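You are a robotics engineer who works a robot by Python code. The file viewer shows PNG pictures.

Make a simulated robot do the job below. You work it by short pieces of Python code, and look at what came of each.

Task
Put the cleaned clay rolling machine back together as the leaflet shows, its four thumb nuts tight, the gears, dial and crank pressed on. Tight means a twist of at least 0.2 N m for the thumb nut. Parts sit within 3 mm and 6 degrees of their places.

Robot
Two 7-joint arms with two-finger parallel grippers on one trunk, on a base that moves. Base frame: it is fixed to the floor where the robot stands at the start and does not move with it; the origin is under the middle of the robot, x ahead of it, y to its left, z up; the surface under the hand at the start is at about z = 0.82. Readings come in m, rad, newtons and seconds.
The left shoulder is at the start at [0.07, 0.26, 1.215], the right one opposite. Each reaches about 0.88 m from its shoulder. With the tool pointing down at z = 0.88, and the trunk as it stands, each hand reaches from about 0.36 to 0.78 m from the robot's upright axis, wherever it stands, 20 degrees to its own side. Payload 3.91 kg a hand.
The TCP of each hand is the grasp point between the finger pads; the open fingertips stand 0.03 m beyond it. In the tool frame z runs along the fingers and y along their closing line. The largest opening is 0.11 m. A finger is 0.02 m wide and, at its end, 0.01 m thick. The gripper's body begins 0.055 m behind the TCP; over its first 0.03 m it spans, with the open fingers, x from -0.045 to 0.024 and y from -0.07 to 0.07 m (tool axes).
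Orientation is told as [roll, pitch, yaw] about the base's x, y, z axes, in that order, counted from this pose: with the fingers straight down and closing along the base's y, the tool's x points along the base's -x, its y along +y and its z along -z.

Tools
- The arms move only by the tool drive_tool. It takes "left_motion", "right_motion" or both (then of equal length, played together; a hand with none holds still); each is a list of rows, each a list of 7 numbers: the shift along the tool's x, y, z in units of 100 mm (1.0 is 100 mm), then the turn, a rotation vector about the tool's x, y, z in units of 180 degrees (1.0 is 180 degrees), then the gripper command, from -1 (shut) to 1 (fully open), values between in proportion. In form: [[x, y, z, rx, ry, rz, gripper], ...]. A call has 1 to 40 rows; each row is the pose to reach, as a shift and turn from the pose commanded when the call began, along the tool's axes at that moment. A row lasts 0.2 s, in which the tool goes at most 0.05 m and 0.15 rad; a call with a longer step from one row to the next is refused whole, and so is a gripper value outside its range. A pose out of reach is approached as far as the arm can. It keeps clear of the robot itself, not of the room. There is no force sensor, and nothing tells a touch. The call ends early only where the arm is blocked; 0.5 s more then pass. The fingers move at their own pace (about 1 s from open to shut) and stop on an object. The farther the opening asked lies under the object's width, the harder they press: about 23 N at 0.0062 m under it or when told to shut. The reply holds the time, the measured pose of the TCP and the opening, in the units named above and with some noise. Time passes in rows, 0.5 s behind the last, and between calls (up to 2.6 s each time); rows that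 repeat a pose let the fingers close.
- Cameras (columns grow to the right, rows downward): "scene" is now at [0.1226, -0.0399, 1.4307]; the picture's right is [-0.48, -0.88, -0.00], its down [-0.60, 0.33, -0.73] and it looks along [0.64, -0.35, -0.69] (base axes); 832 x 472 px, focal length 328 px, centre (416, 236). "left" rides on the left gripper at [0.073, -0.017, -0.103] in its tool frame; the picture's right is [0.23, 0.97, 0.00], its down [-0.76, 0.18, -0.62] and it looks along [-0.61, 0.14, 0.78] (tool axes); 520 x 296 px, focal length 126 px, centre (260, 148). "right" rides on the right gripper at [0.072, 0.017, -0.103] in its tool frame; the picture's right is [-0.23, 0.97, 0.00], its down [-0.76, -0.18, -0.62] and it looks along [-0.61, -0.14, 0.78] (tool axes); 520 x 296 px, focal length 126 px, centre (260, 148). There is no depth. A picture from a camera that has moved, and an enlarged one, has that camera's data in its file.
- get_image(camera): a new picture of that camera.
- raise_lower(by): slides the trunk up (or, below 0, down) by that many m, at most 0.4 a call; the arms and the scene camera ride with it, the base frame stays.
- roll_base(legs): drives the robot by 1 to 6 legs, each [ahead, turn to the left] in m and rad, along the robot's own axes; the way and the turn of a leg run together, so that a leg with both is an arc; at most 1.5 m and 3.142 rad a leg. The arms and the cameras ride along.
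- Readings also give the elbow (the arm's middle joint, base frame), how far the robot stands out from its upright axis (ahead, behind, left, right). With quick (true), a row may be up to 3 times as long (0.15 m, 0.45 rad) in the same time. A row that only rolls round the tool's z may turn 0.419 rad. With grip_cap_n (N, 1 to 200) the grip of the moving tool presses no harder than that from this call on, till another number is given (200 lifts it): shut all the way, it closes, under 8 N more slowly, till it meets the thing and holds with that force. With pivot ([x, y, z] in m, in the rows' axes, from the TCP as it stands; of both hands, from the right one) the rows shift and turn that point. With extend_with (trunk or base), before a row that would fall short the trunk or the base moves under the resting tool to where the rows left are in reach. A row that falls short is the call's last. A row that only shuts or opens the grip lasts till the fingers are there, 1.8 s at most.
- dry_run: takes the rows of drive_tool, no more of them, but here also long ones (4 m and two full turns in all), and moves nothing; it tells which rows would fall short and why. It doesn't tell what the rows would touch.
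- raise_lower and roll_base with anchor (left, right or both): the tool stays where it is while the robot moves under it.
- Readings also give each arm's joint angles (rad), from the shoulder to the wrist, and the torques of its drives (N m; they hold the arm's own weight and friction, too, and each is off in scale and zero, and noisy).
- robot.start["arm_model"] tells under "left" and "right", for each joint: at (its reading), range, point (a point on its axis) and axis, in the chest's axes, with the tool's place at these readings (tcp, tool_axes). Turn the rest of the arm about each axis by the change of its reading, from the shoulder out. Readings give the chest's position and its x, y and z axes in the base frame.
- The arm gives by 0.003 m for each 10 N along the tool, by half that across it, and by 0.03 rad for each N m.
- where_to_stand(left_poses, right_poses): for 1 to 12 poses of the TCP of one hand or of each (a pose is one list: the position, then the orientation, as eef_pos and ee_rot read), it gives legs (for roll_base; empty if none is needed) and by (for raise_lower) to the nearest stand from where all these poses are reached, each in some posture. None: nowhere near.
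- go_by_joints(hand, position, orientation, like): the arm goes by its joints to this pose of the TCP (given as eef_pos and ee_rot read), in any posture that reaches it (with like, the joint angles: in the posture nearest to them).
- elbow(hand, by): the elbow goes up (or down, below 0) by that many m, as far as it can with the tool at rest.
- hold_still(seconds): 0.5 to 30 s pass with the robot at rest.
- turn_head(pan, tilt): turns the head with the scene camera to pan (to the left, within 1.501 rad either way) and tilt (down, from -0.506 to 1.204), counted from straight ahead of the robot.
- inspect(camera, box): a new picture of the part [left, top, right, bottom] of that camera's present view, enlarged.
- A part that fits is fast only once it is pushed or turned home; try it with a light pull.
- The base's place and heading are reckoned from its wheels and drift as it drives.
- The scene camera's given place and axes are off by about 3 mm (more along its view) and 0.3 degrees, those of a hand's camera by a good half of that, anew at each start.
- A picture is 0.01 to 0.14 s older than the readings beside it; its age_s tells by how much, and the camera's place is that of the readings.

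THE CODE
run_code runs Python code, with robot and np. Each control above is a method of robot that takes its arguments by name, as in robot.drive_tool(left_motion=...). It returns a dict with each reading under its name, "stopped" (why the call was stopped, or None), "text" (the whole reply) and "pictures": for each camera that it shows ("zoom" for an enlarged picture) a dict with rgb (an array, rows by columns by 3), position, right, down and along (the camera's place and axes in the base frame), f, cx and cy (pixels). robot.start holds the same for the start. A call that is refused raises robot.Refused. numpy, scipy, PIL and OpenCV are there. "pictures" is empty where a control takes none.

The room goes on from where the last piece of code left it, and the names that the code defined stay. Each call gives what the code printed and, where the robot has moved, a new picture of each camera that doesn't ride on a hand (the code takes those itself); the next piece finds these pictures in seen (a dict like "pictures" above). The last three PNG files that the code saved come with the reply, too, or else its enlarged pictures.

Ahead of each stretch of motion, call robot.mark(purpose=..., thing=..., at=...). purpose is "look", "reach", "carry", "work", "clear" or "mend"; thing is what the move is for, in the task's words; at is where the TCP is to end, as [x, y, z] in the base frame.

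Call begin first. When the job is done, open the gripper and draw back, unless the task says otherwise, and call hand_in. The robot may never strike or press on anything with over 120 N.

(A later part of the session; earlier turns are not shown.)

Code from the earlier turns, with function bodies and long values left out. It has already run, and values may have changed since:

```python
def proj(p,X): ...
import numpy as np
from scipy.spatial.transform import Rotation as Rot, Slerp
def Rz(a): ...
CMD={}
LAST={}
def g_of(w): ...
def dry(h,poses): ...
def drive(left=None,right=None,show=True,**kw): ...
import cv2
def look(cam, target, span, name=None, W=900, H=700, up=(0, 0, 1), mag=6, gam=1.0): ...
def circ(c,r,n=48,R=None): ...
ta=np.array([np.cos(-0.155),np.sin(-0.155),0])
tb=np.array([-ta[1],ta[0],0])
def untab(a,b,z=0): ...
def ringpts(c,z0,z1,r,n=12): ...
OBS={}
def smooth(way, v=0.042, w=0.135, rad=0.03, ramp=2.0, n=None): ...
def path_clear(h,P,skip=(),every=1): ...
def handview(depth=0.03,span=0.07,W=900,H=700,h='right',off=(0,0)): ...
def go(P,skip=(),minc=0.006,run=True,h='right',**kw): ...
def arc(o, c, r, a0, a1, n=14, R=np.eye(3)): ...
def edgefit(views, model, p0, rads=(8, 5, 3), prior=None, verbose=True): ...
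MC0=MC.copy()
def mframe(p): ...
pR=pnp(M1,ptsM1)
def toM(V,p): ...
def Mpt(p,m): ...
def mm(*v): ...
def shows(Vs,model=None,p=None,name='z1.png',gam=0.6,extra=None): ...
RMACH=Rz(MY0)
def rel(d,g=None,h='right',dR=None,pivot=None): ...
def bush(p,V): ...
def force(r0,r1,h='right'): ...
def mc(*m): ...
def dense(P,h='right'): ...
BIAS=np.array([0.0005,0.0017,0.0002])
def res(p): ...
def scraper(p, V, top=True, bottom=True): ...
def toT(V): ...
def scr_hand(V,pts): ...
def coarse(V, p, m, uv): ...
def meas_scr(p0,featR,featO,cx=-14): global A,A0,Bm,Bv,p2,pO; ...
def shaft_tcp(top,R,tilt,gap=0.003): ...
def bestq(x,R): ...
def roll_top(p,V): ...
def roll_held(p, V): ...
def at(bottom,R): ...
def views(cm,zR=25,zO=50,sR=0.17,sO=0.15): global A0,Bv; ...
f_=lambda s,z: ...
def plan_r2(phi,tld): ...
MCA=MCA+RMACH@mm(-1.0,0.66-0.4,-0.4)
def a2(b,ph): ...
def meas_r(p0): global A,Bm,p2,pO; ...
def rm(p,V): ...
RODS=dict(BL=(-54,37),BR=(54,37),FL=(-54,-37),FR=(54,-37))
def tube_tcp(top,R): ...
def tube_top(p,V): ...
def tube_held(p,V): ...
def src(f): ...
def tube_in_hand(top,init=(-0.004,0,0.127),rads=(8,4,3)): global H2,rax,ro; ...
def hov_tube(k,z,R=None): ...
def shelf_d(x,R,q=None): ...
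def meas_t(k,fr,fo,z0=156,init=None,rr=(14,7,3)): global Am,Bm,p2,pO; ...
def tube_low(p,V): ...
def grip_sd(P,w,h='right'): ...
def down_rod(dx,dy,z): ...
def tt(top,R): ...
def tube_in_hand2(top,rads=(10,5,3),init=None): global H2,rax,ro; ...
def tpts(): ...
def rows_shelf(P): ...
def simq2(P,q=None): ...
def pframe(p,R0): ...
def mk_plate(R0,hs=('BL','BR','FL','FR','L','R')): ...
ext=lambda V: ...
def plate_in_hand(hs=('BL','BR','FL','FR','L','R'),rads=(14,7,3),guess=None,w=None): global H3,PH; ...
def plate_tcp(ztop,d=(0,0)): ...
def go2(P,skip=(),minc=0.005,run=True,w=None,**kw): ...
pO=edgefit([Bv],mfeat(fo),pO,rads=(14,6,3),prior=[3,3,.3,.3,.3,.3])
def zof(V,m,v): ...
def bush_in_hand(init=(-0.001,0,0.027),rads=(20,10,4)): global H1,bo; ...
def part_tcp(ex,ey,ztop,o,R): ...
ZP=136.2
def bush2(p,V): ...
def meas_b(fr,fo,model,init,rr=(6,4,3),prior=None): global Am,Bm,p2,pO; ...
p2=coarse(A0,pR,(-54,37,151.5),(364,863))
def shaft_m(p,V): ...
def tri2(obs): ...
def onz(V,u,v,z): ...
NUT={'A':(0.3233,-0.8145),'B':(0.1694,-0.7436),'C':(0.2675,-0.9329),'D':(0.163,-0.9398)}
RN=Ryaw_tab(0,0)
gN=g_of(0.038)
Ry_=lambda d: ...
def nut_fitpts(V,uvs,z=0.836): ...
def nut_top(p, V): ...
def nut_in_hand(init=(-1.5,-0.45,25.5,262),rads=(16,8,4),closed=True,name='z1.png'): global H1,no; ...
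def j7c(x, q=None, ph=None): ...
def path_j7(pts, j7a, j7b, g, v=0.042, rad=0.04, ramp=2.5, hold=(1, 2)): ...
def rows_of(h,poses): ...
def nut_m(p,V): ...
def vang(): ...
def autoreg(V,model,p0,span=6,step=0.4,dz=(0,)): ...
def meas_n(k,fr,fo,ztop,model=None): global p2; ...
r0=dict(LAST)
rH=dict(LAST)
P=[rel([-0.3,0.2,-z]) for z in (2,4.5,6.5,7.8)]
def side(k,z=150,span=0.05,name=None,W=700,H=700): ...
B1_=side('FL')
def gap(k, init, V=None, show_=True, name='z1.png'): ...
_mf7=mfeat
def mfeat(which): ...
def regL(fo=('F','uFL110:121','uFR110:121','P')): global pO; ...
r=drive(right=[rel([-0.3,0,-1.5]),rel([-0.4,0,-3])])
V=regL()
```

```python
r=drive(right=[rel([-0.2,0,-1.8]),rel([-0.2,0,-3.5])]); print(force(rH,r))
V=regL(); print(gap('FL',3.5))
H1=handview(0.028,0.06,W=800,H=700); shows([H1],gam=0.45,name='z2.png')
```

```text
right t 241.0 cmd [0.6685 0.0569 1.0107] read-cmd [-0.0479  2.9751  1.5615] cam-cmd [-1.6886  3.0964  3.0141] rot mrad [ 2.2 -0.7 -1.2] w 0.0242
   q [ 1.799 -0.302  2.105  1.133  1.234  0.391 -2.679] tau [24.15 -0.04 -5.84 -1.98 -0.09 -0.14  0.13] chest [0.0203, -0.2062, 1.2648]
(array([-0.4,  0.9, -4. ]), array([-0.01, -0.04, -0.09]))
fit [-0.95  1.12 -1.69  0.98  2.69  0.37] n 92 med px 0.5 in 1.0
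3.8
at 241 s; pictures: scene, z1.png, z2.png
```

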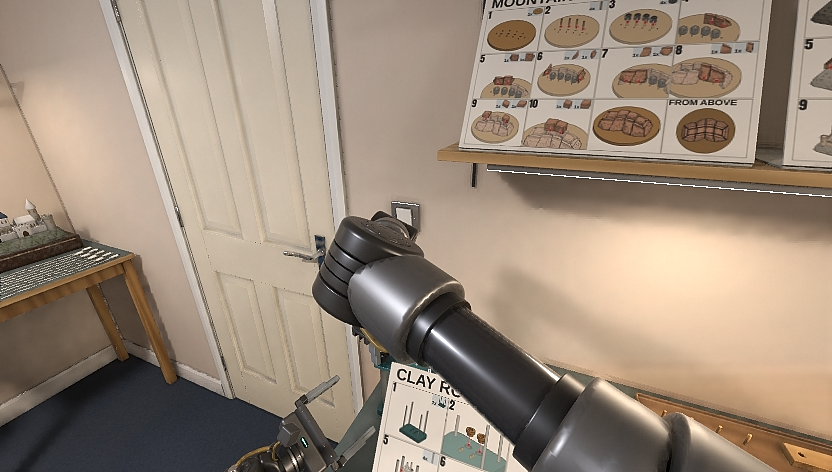

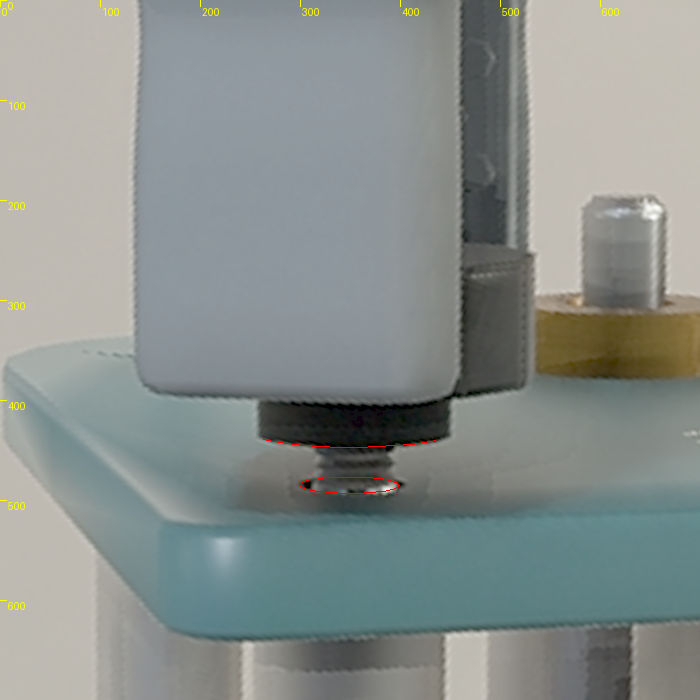

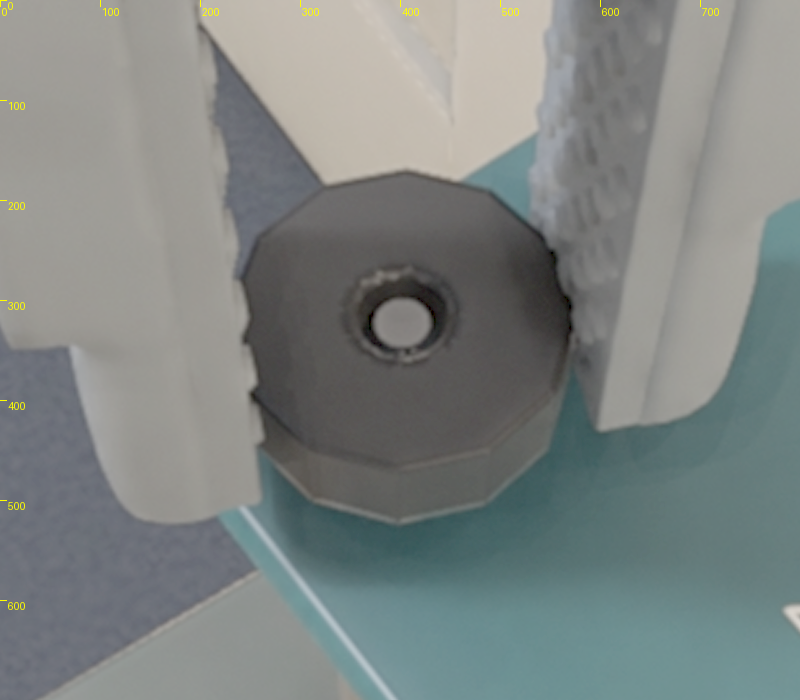

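```python
def roll_rows(dphi,g=None,wmax=0.40,ramp=1.5,x=None):
    x0,R0,g0=CMD['right']; g=g0 if g is None else g; x0=x0 if x is None else x; L=abs(np.radians(dphi))/wmax
    N=max(1,int(np.ceil(L+ramp))); k=np.arange(N)+.5; sp=np.minimum(1,np.minimum(k,N-k)/max(ramp,1e-6)); u=np.cumsum(sp)/sp.sum()
    return [(x0,Rz(np.radians(dphi)*t)@R0,g) for t in u]
def phi_now():
    R=CMD['right'][1]; return np.degrees(np.arctan2(R[:,0]@tb,R[:,0]@ta))
robot.mark(purpose='work',thing='thumb nut',at=[float(v) for v in CMD['right'][0]])
P=roll_rows(-180,wmax=0.33); print(dry('right',P), path_clear('right',[(x,R,g_of(0.0242)) for x,R,g in dense(P)],('top','rFL','uFL')))
r=drive(right=P); print(force(rH,r))
V=regL(); print(gap('FL',3))
H1=handview(0.028,0.06,W=800,H=700); shows([H1],gam=0.45,name='z2.png')
```

```text
every row is in reach (0.0234, 'sL', 'tip', 5)
right t 243.8 cmd [0.6685 0.0569 1.0107] read-cmd [-1.2479  3.3751  1.2615] cam-cmd [-1.5116  1.9234  1.2826] rot mrad [-2.9 -2.8 -4. ] w 0.0242
   q [ 1.897 -0.255  2.358  1.211  1.002  0.534  0.314] tau [24.41  0.94 -4.83 -3.03 -0.35 -0.19  0.11] chest [0.0188, -0.2061, 1.2621]
(array([-1.4,  2.3, -4.3]), array([-0.08, -0.1 , -0.07]))
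fit [-0.93  1.15 -1.86  0.98  2.7   0.37] n 91 med px 0.49 in 1.0
3.3
at 244 s; pictures: scene, z1.png, z2.png
```

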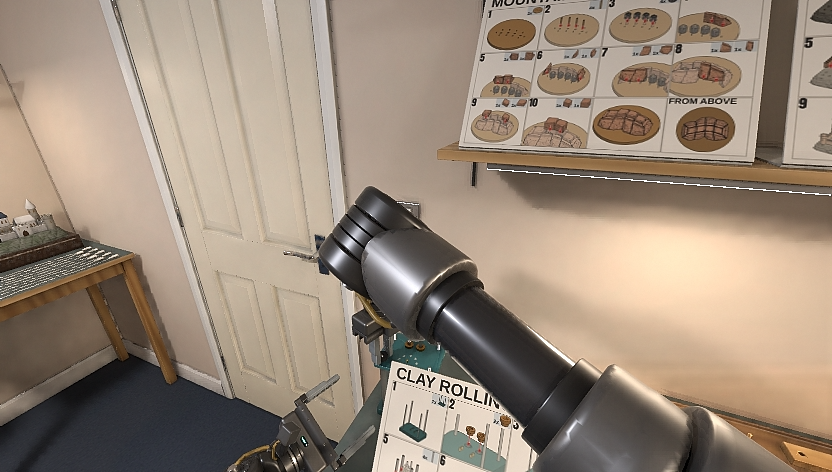

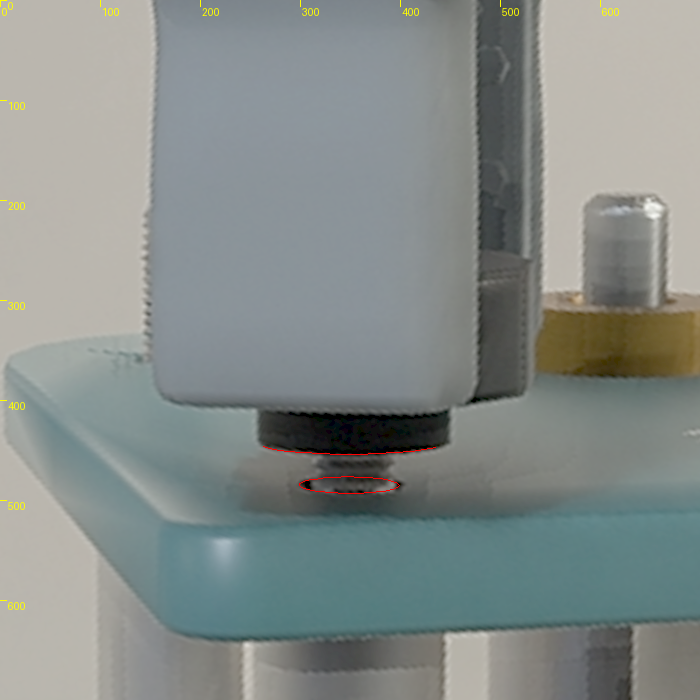

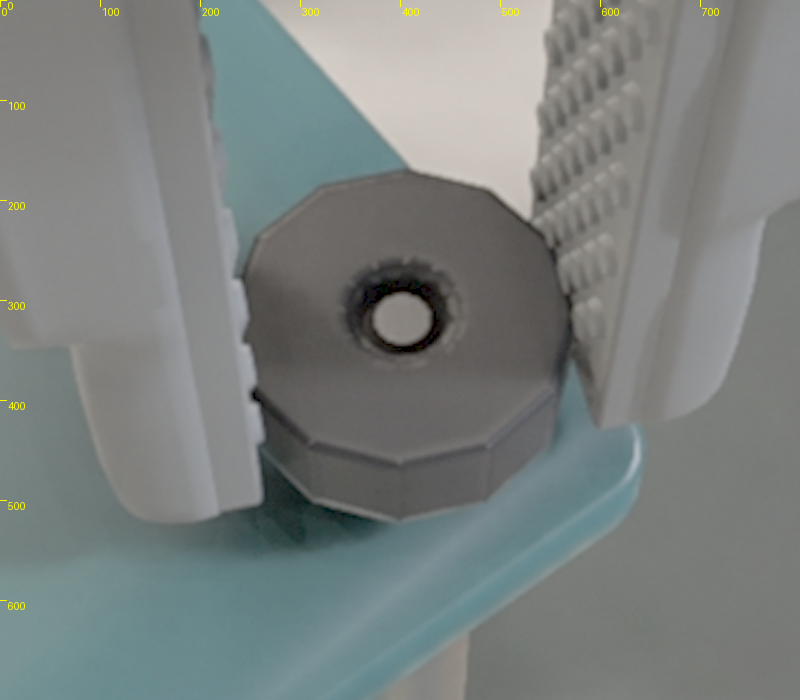

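```python
gO=g_of(0.0325)
def seq(*parts):
    # parts: ('open',),('close',),('roll',deg,feed_mm,wmax)
    keep=CMD['right']; P=[]
    try:
        for p_ in parts:
            x,R,g=CMD['right']
            if p_[0]=='open': Q=[(x,R,gO)]
            elif p_[0]=='close': Q=[(x,R,-1)]
            else: Q=roll_rows(p_[1],x=x+RMACH@mm(*(p_[2] if hasattr(p_[2],'__len__') else (0,0,-p_[2]))),wmax=p_[3] if len(p_)>3 else 0.40)
            P+=Q; CMD['right']=Q[-1]
    finally: CMD['right']=keep
    return P
def turn(*parts,k='FL',minc=0.002):
    P=seq(*parts); t=dry('right',P); c=path_clear('right',[(x,R,max(g,g_of(0.0242))) for x,R,g in dense(P)],('top','r'+k,'u'+k,'n'+k,'sL','sR'))
    print(len(P),t[:150],c)
    if 'every' in t and c[0]>minc: return drive(right=P)
    print('NOT RUN')
r=turn(('roll',-150,0.4)); print(force(rH,r)); V=regL(); print(gap('FL',3,name='z3.png'))
r=turn(('open',),('roll',330,0),('close',),('roll',-330,0.9)); print(force(rH,r))
V=regL(); print(gap('FL',2))
H1=handview(0.028,0.06,W=800,H=700); shows([H1],gam=0.45,name='z2.png')
```

```text
9 every row is in reach (0.0288, 'pin', 'tip', 10)
right t 246.1 cmd [0.6685 0.0569 1.0103] read-cmd [-2.2479  4.1751  0.2615] cam-cmd [-1.1748  1.753   2.5457] rot mrad [ 0.2  2.  -6.4] w 0.0242
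   q [ 1.951 -0.209  2.524  1.257  0.819  0.602  2.824] tau [24.82 -0.22 -5.21 -3.69 -0.78 -0.52 -0.02] chest [0.0189, -0.2067, 1.2633]
(array([-3.5,  4. , -4.6]), array([ 0.05, -0.24,  0.04]))
fit [-0.88  1.04 -1.71  0.97  2.71  0.37] n 92 med px 0.51 in 1.0
2.94
34 every row is in reach (0.0249, 'pin', 'tip', 26)
right t 254.1 cmd [0.6685 0.0569 1.0094] read-cmd [-0.4479  4.5751  0.7615] cam-cmd [-1.982   3.8588  0.6598] rot mrad [ 2.6 -0.9 -2.3] w 0.0242
   q [ 1.936 -0.22   2.496  1.251  0.845  0.579  2.836] tau [25.01  1.47 -5.19 -2.42 -0.19  0.48  0.05] chest [0.0187, -0.2061, 1.2656]
(array([ 1.7,  1.1, -1.7]), array([-0.09, -0.13, -0.03]))
fit [-1.02  1.66 -1.74  0.97  2.71  0.37] n 92 med px 0.62 in 1.0
2.03
at 254 s; pictures: scene, z3.png, z1.png, z2.png
```

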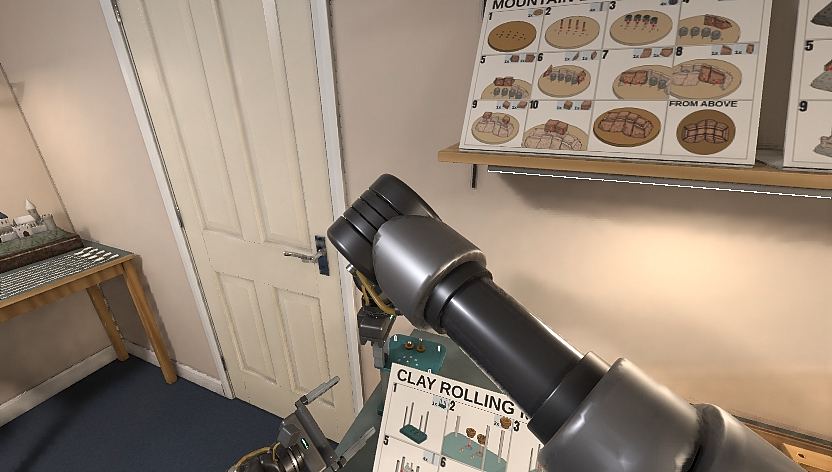

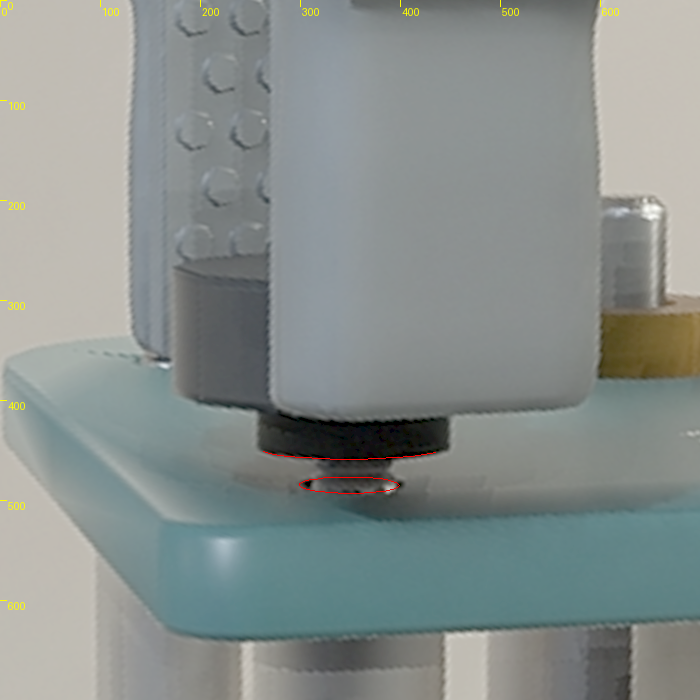

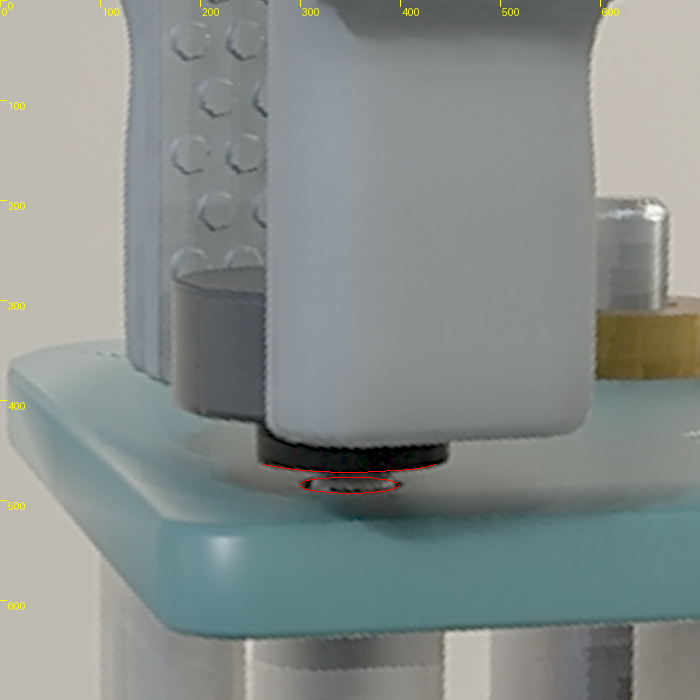

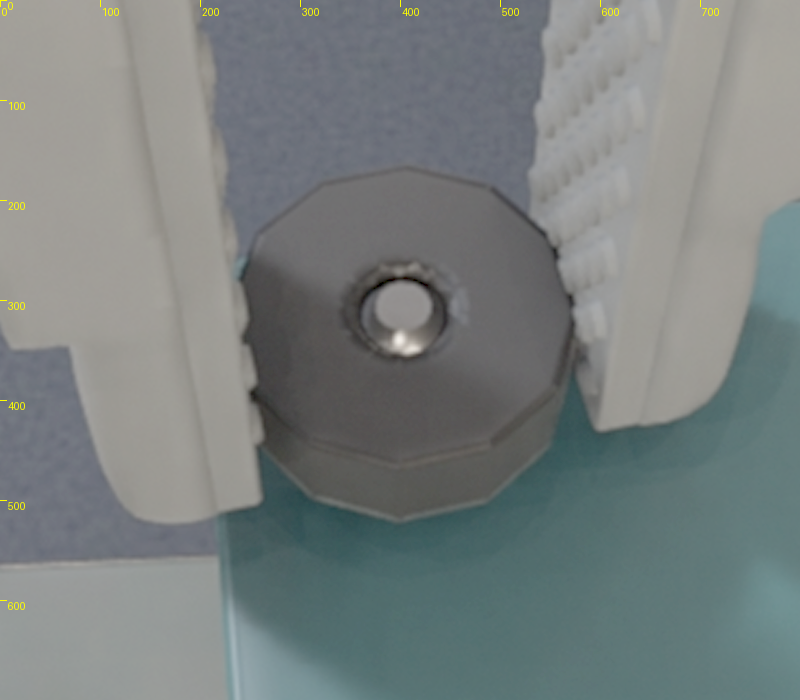

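```python
def tau7(n=12):
    T=np.array([robot.get_image(camera='left')['right_joint torques'] for _ in range(n)]); return T
try:
    T=tau7(8); print(T[:,6],T.std(0))
except Exception as e: print('err',e, robot.get_image(camera='left').keys())
r=turn(('open',),('roll',330,0),('close',),('roll',-330,0.3)); print(force(rH,r))
V=regL(); print(gap('FL',1.2))
```

```text
err 'right_joint torques' dict_keys(['stopped', 'text', 'taken', 'pictures'])
34 every row is in reach (0.0249, 'pin', 'tip', 26)
right t 262.1 cmd [0.6685 0.0569 1.0091] read-cmd [-1.7479  3.4751 -0.5385] cam-cmd [-0.5947  2.267   0.4284] rot mrad [-1.4 -4.5 -1. ] w 0.0242
   q [ 1.922 -0.236  2.452  1.241  0.887  0.564  2.862] tau [25.91  0.08 -4.91 -3.34 -0.11 -0.13  0.07] chest [0.0196, -0.2069, 1.2661]
(array([-1.5,  1.1, -1.3]), array([-0.04, -0.15, -0.04]))
fit [-1.36  1.98 -1.61  0.97  2.72  0.37] n 92 med px 0.54 in 1.0
1.11
at 262 s; pictures: scene, z1.png
```

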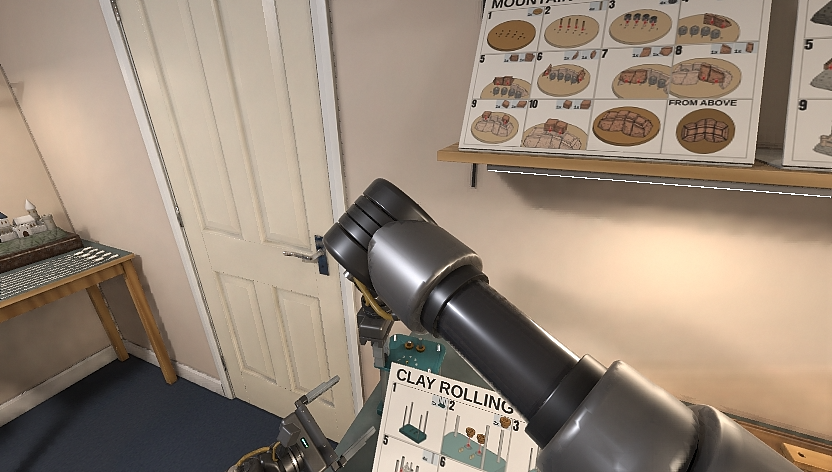

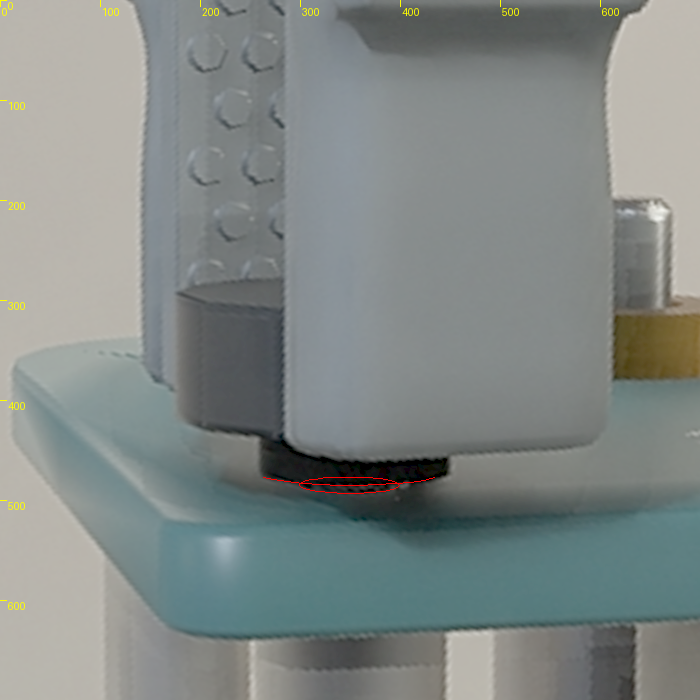

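```python
r=turn(('open',),('roll',330,0),('close',),('roll',-240,0.7)); V=regL(); print(gap('FL',0.5))
def snug(k,step=20,nmax=4,lim=0.22,base=0.05):
    for i in range(nmax):
        r=drive(right=roll_rows(-step,wmax=0.2,ramp=0.5),show=False); t=r['right_joint torques'][6]
        print('phi',round(phi_now()),'J7',r['right_joint angles'][6],'tau7',t,'w',r['right_gripper_width'],'gap',gap(k,0.5,show_=False))
        if abs(t-base)>lim: break
    return r
if abs(LAST['right_joint torques'][6]-0.05)<0.15: r=snug('FL',step=22.5,nmax=4,lim=0.14)
V=regL(); print(gap('FL',0.5)); H1=handview(0.028,0.06,W=800,H=700); shows([H1],gam=0.45,name='z2.png')
```

```text
30 every row is in reach (0.0249, 'pin', 'tip', 26)
right t 269.5 cmd [0.6685 0.0569 1.0084] read-cmd [-1.8479  3.6751 -0.3385] cam-cmd [-0.0839  4.1361  1.0444] rot mrad [ 0.1 -3.  -0.6] w 0.0242
   q [ 1.881 -0.262  2.339  1.21   1.011  0.51   1.367] tau [25.77  0.59 -5.34 -3.4   0.04  0.04  0.06] chest [0.0195, -0.2067, 1.266]
fit [-1.29  1.87 -1.62  0.96  2.73  0.37] n 91 med px 0.57 in 1.0
0.42
phi -12 J7 1.73 tau7 0.02 w 0.0242 gap 0.3
phi -35 J7 2.161 tau7 0.11 w 0.0242 gap 0.27
phi -57 J7 2.496 tau7 0.08 w 0.0242 gap 0.21
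phi -80 J7 2.829 tau7 0.06 w 0.0242 gap 0.12
fit [-1.    1.63 -1.74  0.96  2.74  0.37] n 91 med px 0.58 in 1.0
0.18
at 274 s; pictures: scene, z1.png, z2.png
```

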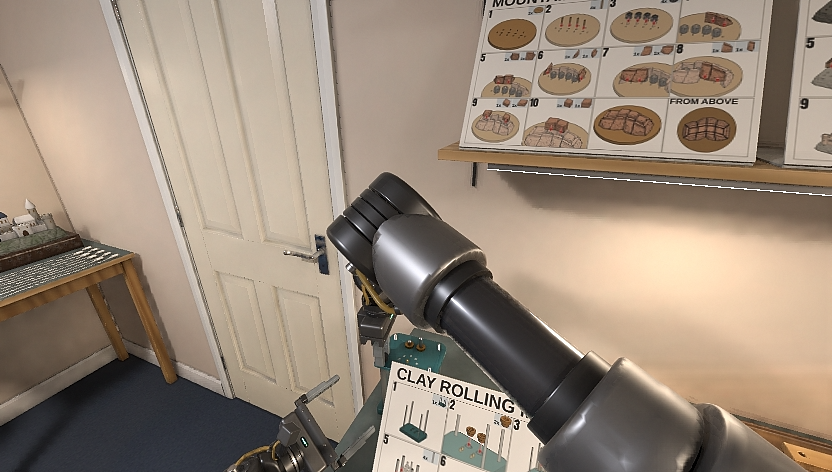

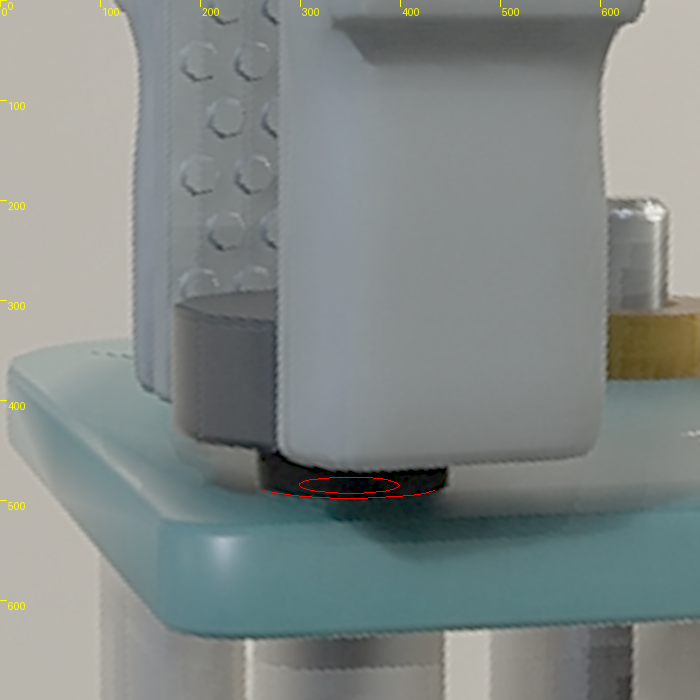

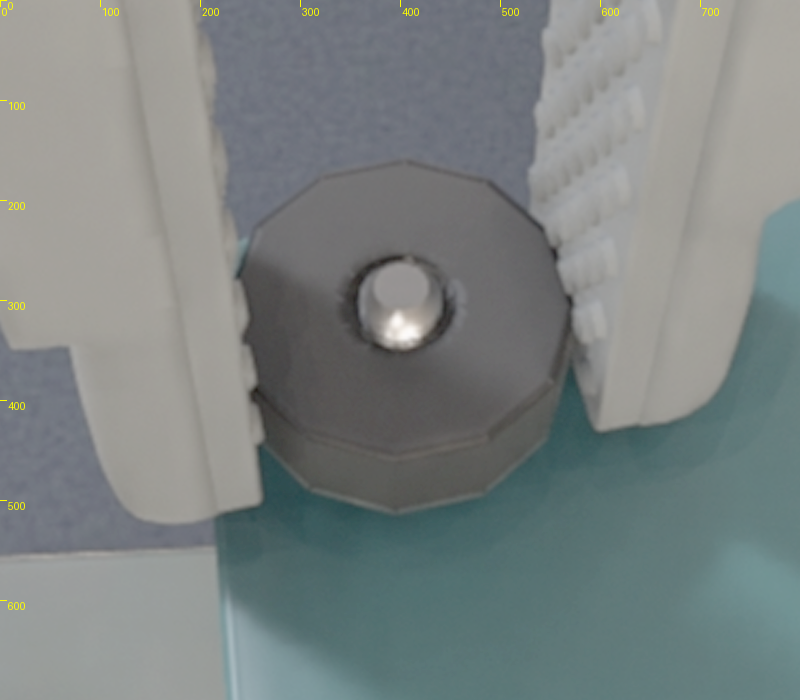

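```python
r=turn(('open',),('roll',180,0),('close',),('roll',-20,0,0.2))
if abs(LAST['right_joint torques'][6]-0.05)<0.15: r=snug('FL',step=20,nmax=8,lim=0.13)
V=regL(); print(gap('FL',0.5)); H1=handview(0.028,0.06,W=800,H=700); shows([H1],gam=0.45,name='z2.png')
```

```text
16 every row is in reach (0.0249, 'pin', 'tip', 28)
right t 278.9 cmd [0.6685 0.0569 1.0084] read-cmd [ 0.1521  2.7751 -1.2385] cam-cmd [-0.3147  2.9278  2.1394] rot mrad [ 0.9 -1.7  3. ] w 0.0242
   q [ 1.808 -0.298  2.133  1.143  1.21   0.407  0.265] tau [25.83  0.1  -5.98 -2.51  0.05 -0.09  0.07] chest [0.019, -0.2074, 1.2628]
phi 60 J7 0.56 tau7 0.07 w 0.0242 gap 0.15
phi 40 J7 0.866 tau7 0.13 w 0.0242 gap 0.09
phi 20 J7 1.203 tau7 0.17 w 0.0242 gap 0.09
phi 0 J7 1.52 tau7 0.18 w 0.0242 gap 0.09
phi -20 J7 1.864 tau7 0.18 w 0.0242 gap 0.12
phi -40 J7 2.217 tau7 0.14 w 0.0242 gap -1.02
phi -60 J7 2.51 tau7 0.27 w 0.0242 gap -0.96
fit [ 0.35  1.63 -2.47  0.96  2.75  0.37] n 89 med px 0.44 in 1.0
-0.36
at 286 s; pictures: scene, z1.png, z2.png
```

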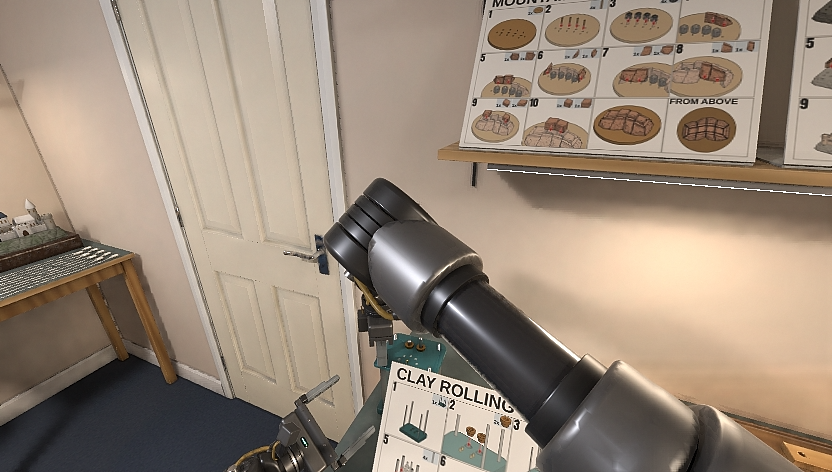

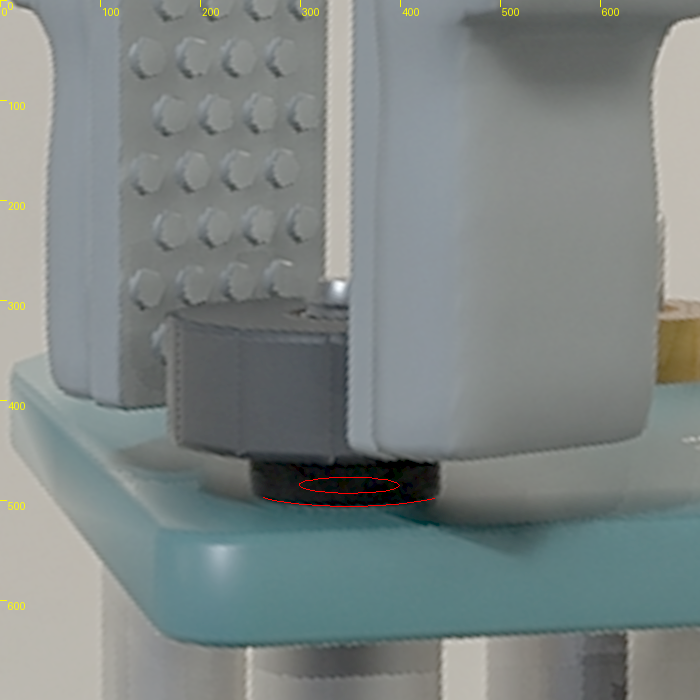

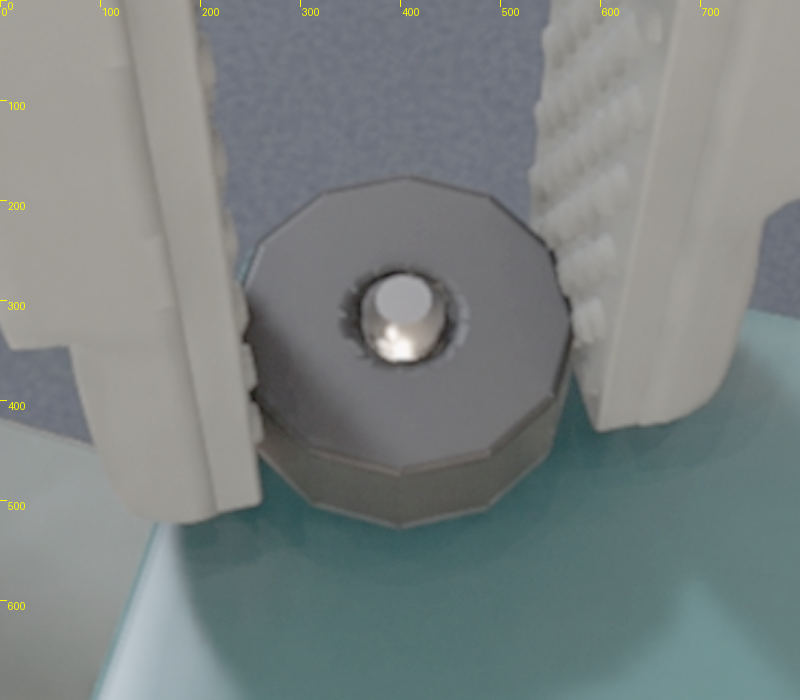

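```python
def snug(k,step=20,nmax=4,lim=0.22,base=0.05):
    for i in range(nmax):
        r=drive(right=roll_rows(-step,wmax=0.2,ramp=0.5),show=False); t=r['right_joint torques'][6]
        print('phi',round(phi_now()),'J7',r['right_joint angles'][6],'tau7',t,'w',r['right_gripper_width'],'read-cmd',np.round(RMACH.T@(np.array(r['right_eef_pos'])-CMD['right'][0])*1e3,1))
        if abs(t-base)>lim: break
    return r
r=snug('FL',step=20,nmax=1)
r=turn(('open',),('roll',120,0),('close',),('roll',-20,0,0.2))
if abs(LAST['right_joint torques'][6]-0.05)<0.33: r=snug('FL',step=20,nmax=4,lim=0.33)
V=regL(); shows([V],mfeat(['F','uFL110:121','uFR110:121','P','HFR','TFR','TBR']),pO); pn=nut_in_hand(name='z2.png')
```

```text
phi -80 J7 2.81 tau7 0.29 w 0.0242 read-cmd [-3.7  0.2  0.9]
13 every row is in reach (0.0249, 'pin', 'tip', 28)
right t 290.4 cmd [0.6685 0.0569 1.0084] read-cmd [1.1521 2.8751 0.5615] cam-cmd [ 1.4484  3.717  -0.203 ] rot mrad [0.4 0.5 9.7] w 0.0242
   q [ 1.819 -0.29   2.176  1.152  1.169  0.428  1.283] tau [26.95  1.86 -7.28 -1.32 -0.49  0.53  0.26] chest [0.0198, -0.2072, 1.2644]
phi 0 J7 1.59 tau7 0.36 w 0.0243 read-cmd [-3.   0.8  0.6]
phi -20 J7 1.894 tau7 0.4 w 0.0243 read-cmd [-3.   1.1  0.6]
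fit [-0.43  2.04 -2.77  0.96  2.76  0.36] n 89 med px 0.52 in 1.0
fit [ -2.62  -0.87  25.75 223.68] n 24 med px 0.47 in 1.0
at 292 s; pictures: scene, z1.png, z2.png
```

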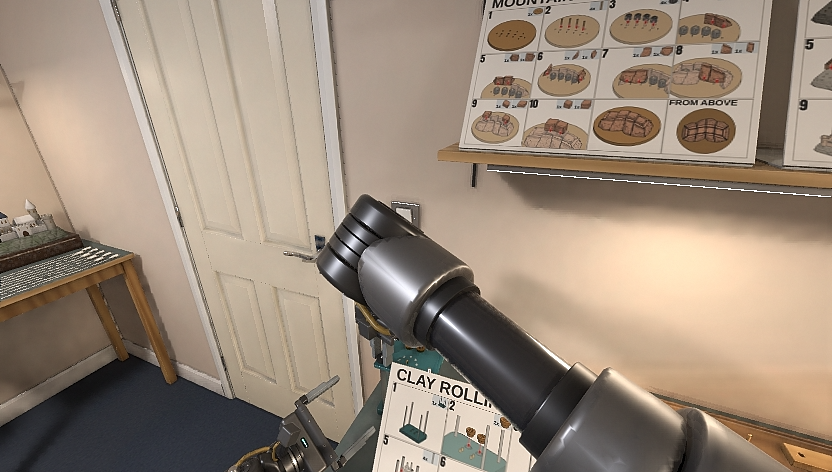

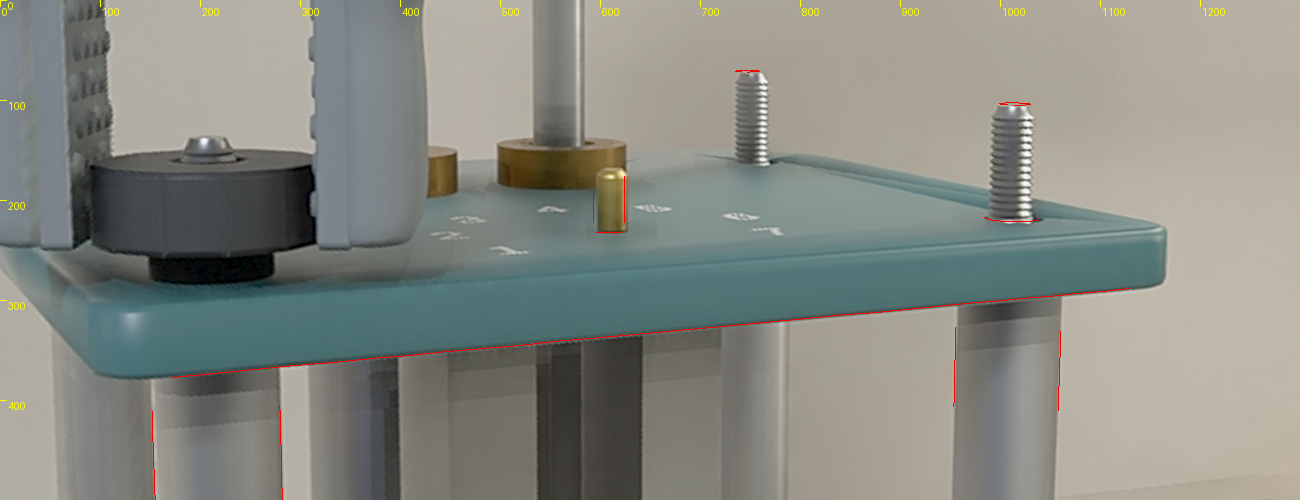

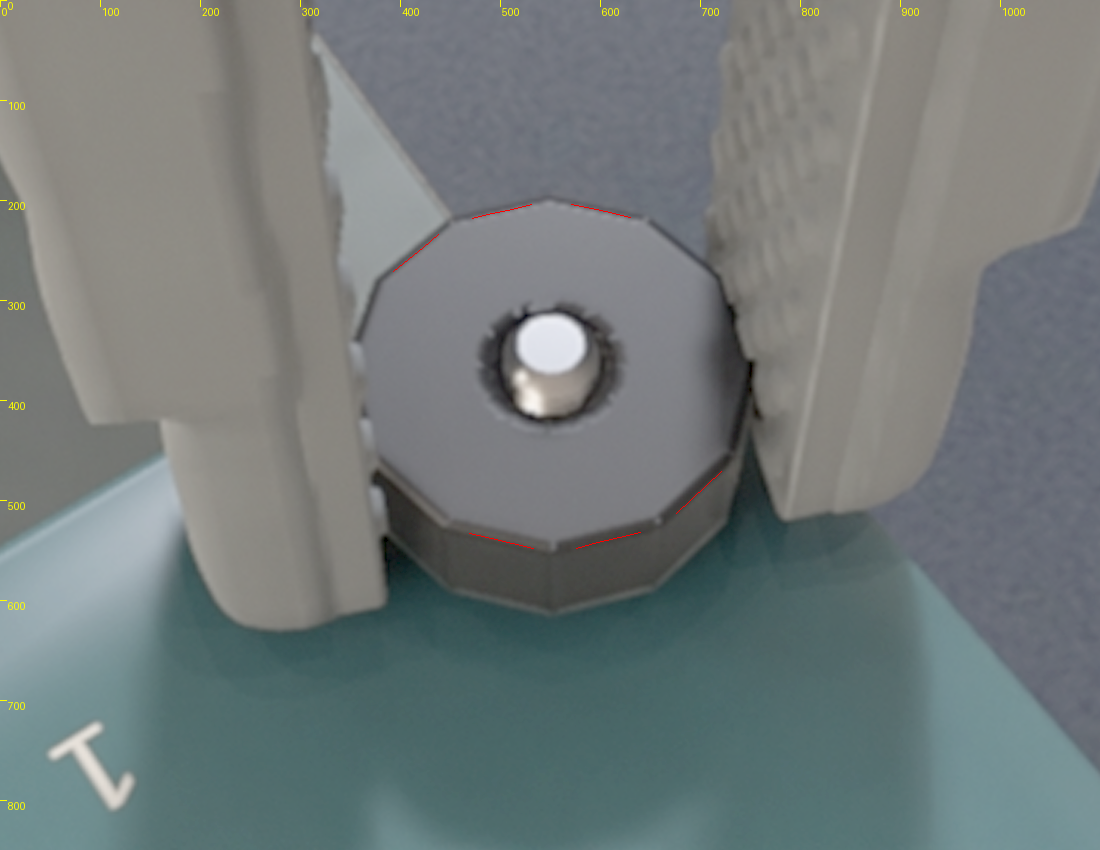

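```python
c0_,R0m=mframe(np.zeros(6))
for i in (3,4,5):
    e=np.zeros(6); e[i]=10; print(i,np.round(Rot.from_matrix(mframe(e)[1]@R0m.T).as_rotvec()*1e3,1))
print(c0_,MC0)
A0=look('right',Mpt(pR,(-15,0,140)),0.20,W=1300,H=1100,up=-CMD['right'][1][:,0]); shows([A0],mfeat(['TBL','HBL','P','UL','UR','TFR','HFR','TBR','HBR']),p2)
```

```text
3 [ 0.  0. 10.]
4 [10.  0.  0.]
5 [-0. 10.  0.]
[0.6964 0.0021 0.84  ] [0.6964 0.0021 0.84  ]
at 292 s; pictures: z1.png
```

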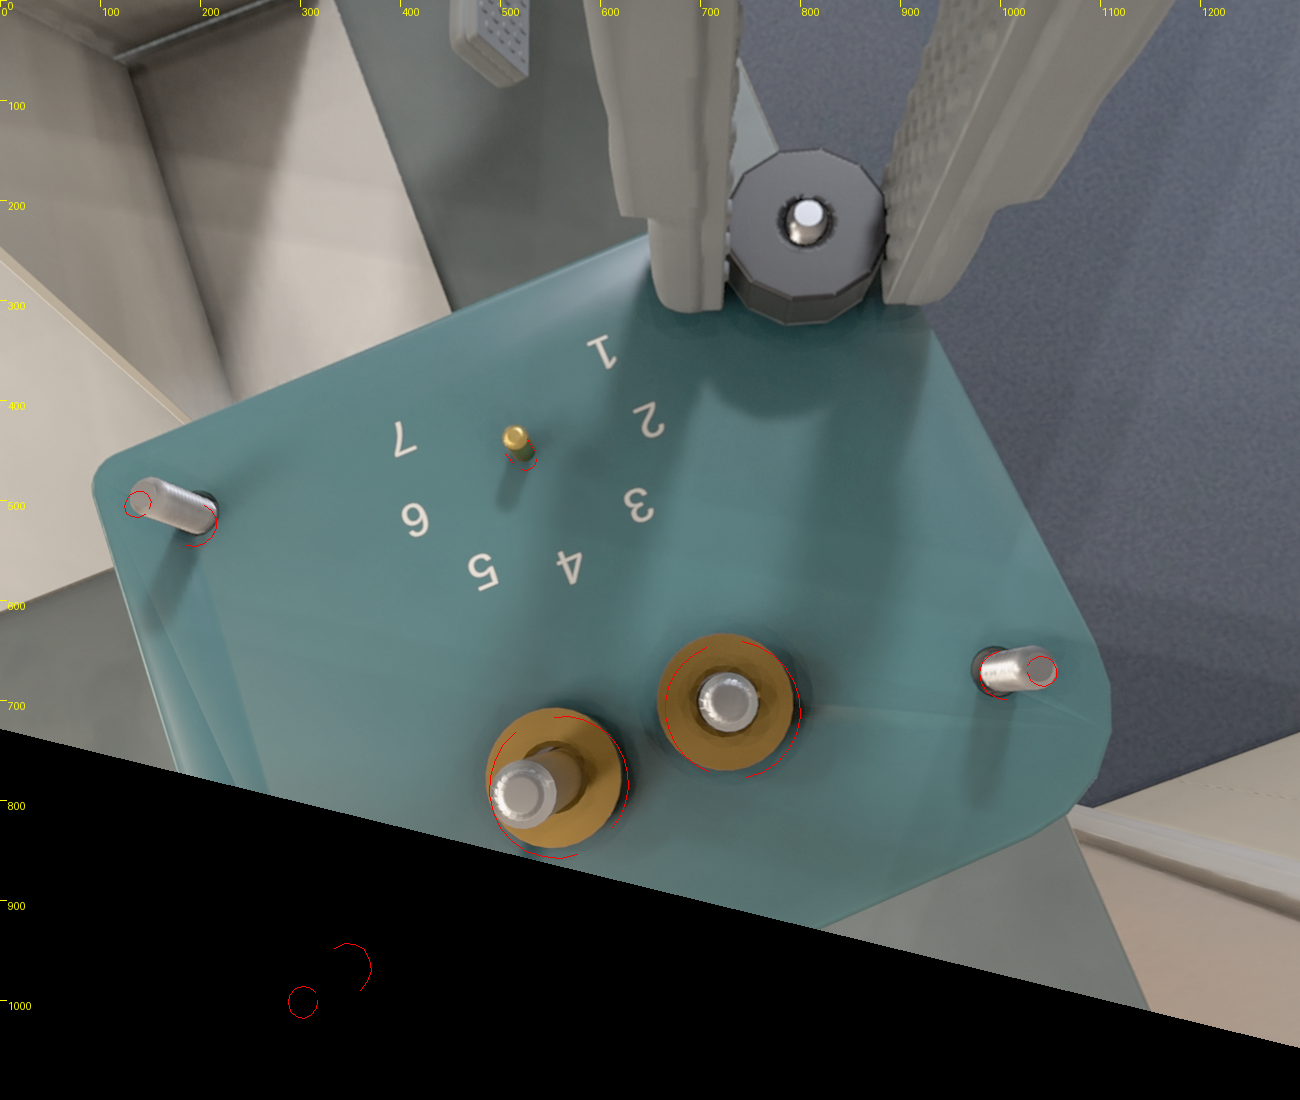

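```python
fr=['TBL','TFL','TFR','P','UL','UR']
pp_=edgefit([A0],mfeat(fr),p2+np.array([-0.5,-0.5,0,-15,0,0]),rads=(12,6,3),prior=[4,4,2,30,.5,.5]); shows([A0],mfeat(fr),pp_)
V=look('left',Mpt(pO,(-5,-10,125)),0.19,W=1500,H=700); fo=['F','uFL105:121','uFR105:121','uBL100:112','uBR100:112','rFR139:148','rBR139:148']
po_=edgefit([V],mfeat(fo),pO+np.array([0,0,0,-15,0,0]),rads=(14,6,3),prior=[4,4,2,30,.5,.5]); shows([V],mfeat(fo),po_,name='z2.png')
```

```text
fit [  2.05   0.98  -4.38 -15.73  -0.91   2.42] n 90 med px 0.75 in 1.0
fit [  0.86   0.94  -3.09 -10.41   2.75   0.35] n 157 med px 0.65 in 1.0
at 292 s; pictures: z1.png, z2.png
```

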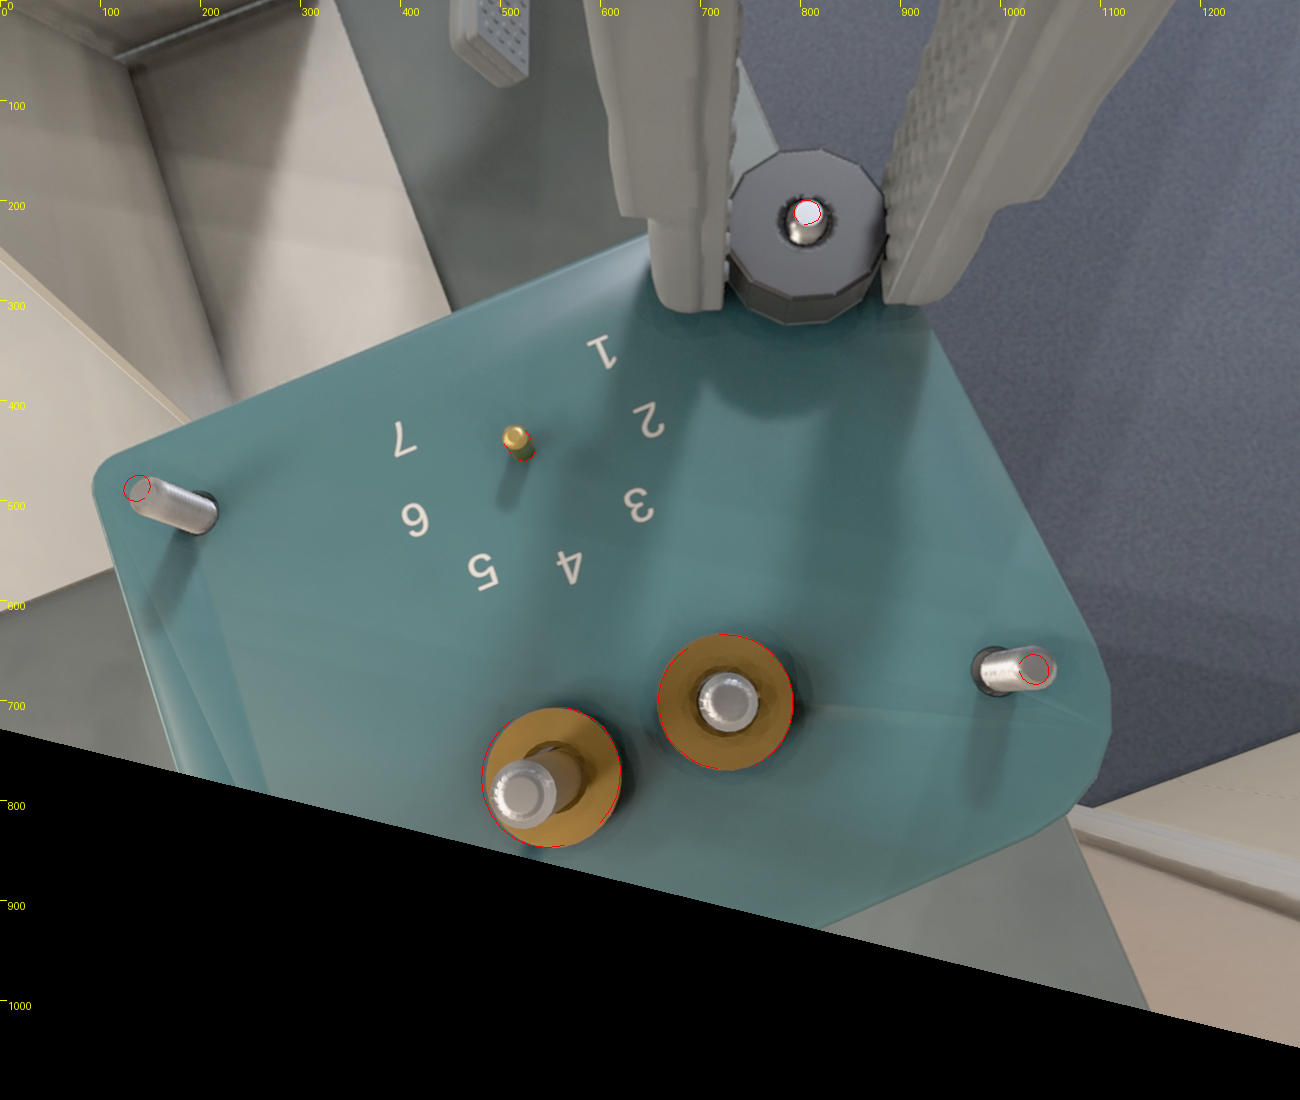

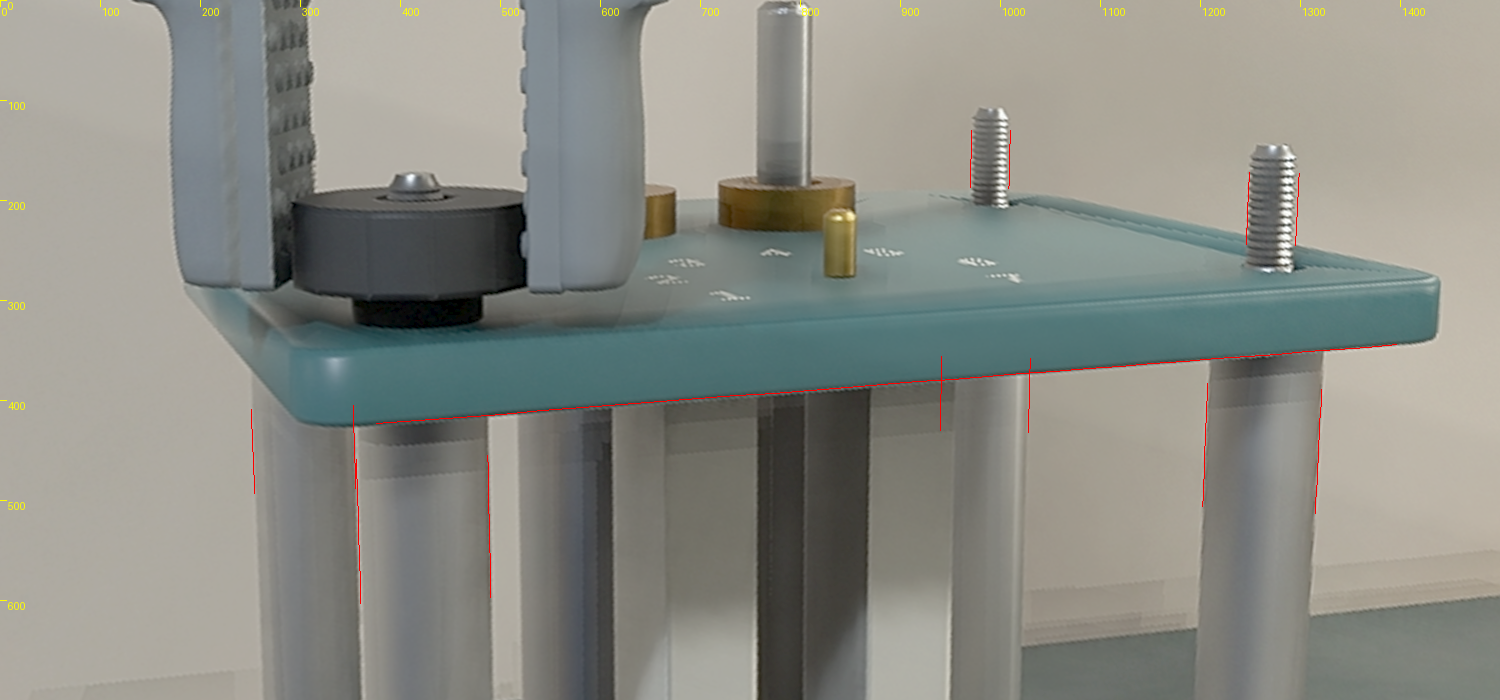

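```python
MKEYS=['rBL','rBR','rFL','rFR','bR','bL','sL','sR','roL','roR','uFL','uFR','uBL','uBR','top','pin','ubL','ubR']
def reframe(k,dyaw,xy=None):
    # machine turned by dyaw; rod k now lies at commanded xy
    global MCA,RMACH
    old=(MCA.copy(),RMACH.copy()); xy=CMD['right'][0] if xy is None else xy; m=RODS[k] if isinstance(k,str) else k
    RMACH=Rz(dyaw)@RMACH; MCA=np.r_[(xy-RMACH@mm(*m,0))[:2],MCA[2]]
    for n in MKEYS:
        if n in OBS: OBS[n][:,:3]=(OBS[n][:,:3]-old[0])@old[1]@RMACH.T+MCA
    print('shift',np.round((MCA-old[0])*1e3,2))
reframe('FL',-0.012); pO=po_; pR=np.array([2.0,-0.3,-3.6,-11,-0.9,2.4]); p2=pR.copy()
def add_nut(k): OBS['n'+k]=ringpts(mc(*RODS[k],0),0.977,0.9858,0.013); MKEYS.append('n'+k)
add_nut('FL')
OBS['gearB']=ringpts(untab(0.1935,-0.6831,0),0.824,0.836,0.015)
x0,R0_,_=CMD['right']; XN=untab(*NUT['B'],0.8610)-BIAS*[1,1,0]
way=[(x0,R0_,gO),(x0+[0,0,0.055],R0_,gO),(untab(0.315,-0.30,1.055),RN,gN),(untab(0.30,-0.62,1.03),RN,gN),(XN+[0,0,0.07],RN,gN),(XN,RN,gN)]
P=smooth(way,rad=[0.018,0.06,0.06,0.03],ramp=2.5)
print(path_clear('right',dense(P)[2:],skip=('top','nFL','rFL','uFL'))); go(P,skip=('top','nFL','rFL','uFL'),run=False); print(rows_shelf(P))
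```

```text
shift [ 1.31 -0.46  0.  ]
(0.0152, 'rim', 'tip', 127)
24 rows (0.0152, 'rim', 'tip', 23) {'q': array([ 1.84,  1.22,  2.07,  2.14,  0.87, -0.29, -0.7 ]), 'err': np.float64(0.0), 'leaf': np.float64(0.107), 'shelf': np.float64(0.023), 'marg': np.float64(0.09)} every row is in reach
NOT RUN
[0.104, 0.086, 0.069, 0.069, 0.069, 0.069, 0.068, 0.068, 0.07, 0.072, 0.075, 0.078, 0.08, 0.077, 0.058, 0.04, 0.028, 0.023, 0.026, 0.037, 0.053, 0.07, 0.079, 0.082]
at 292 s; pictures: scene
```

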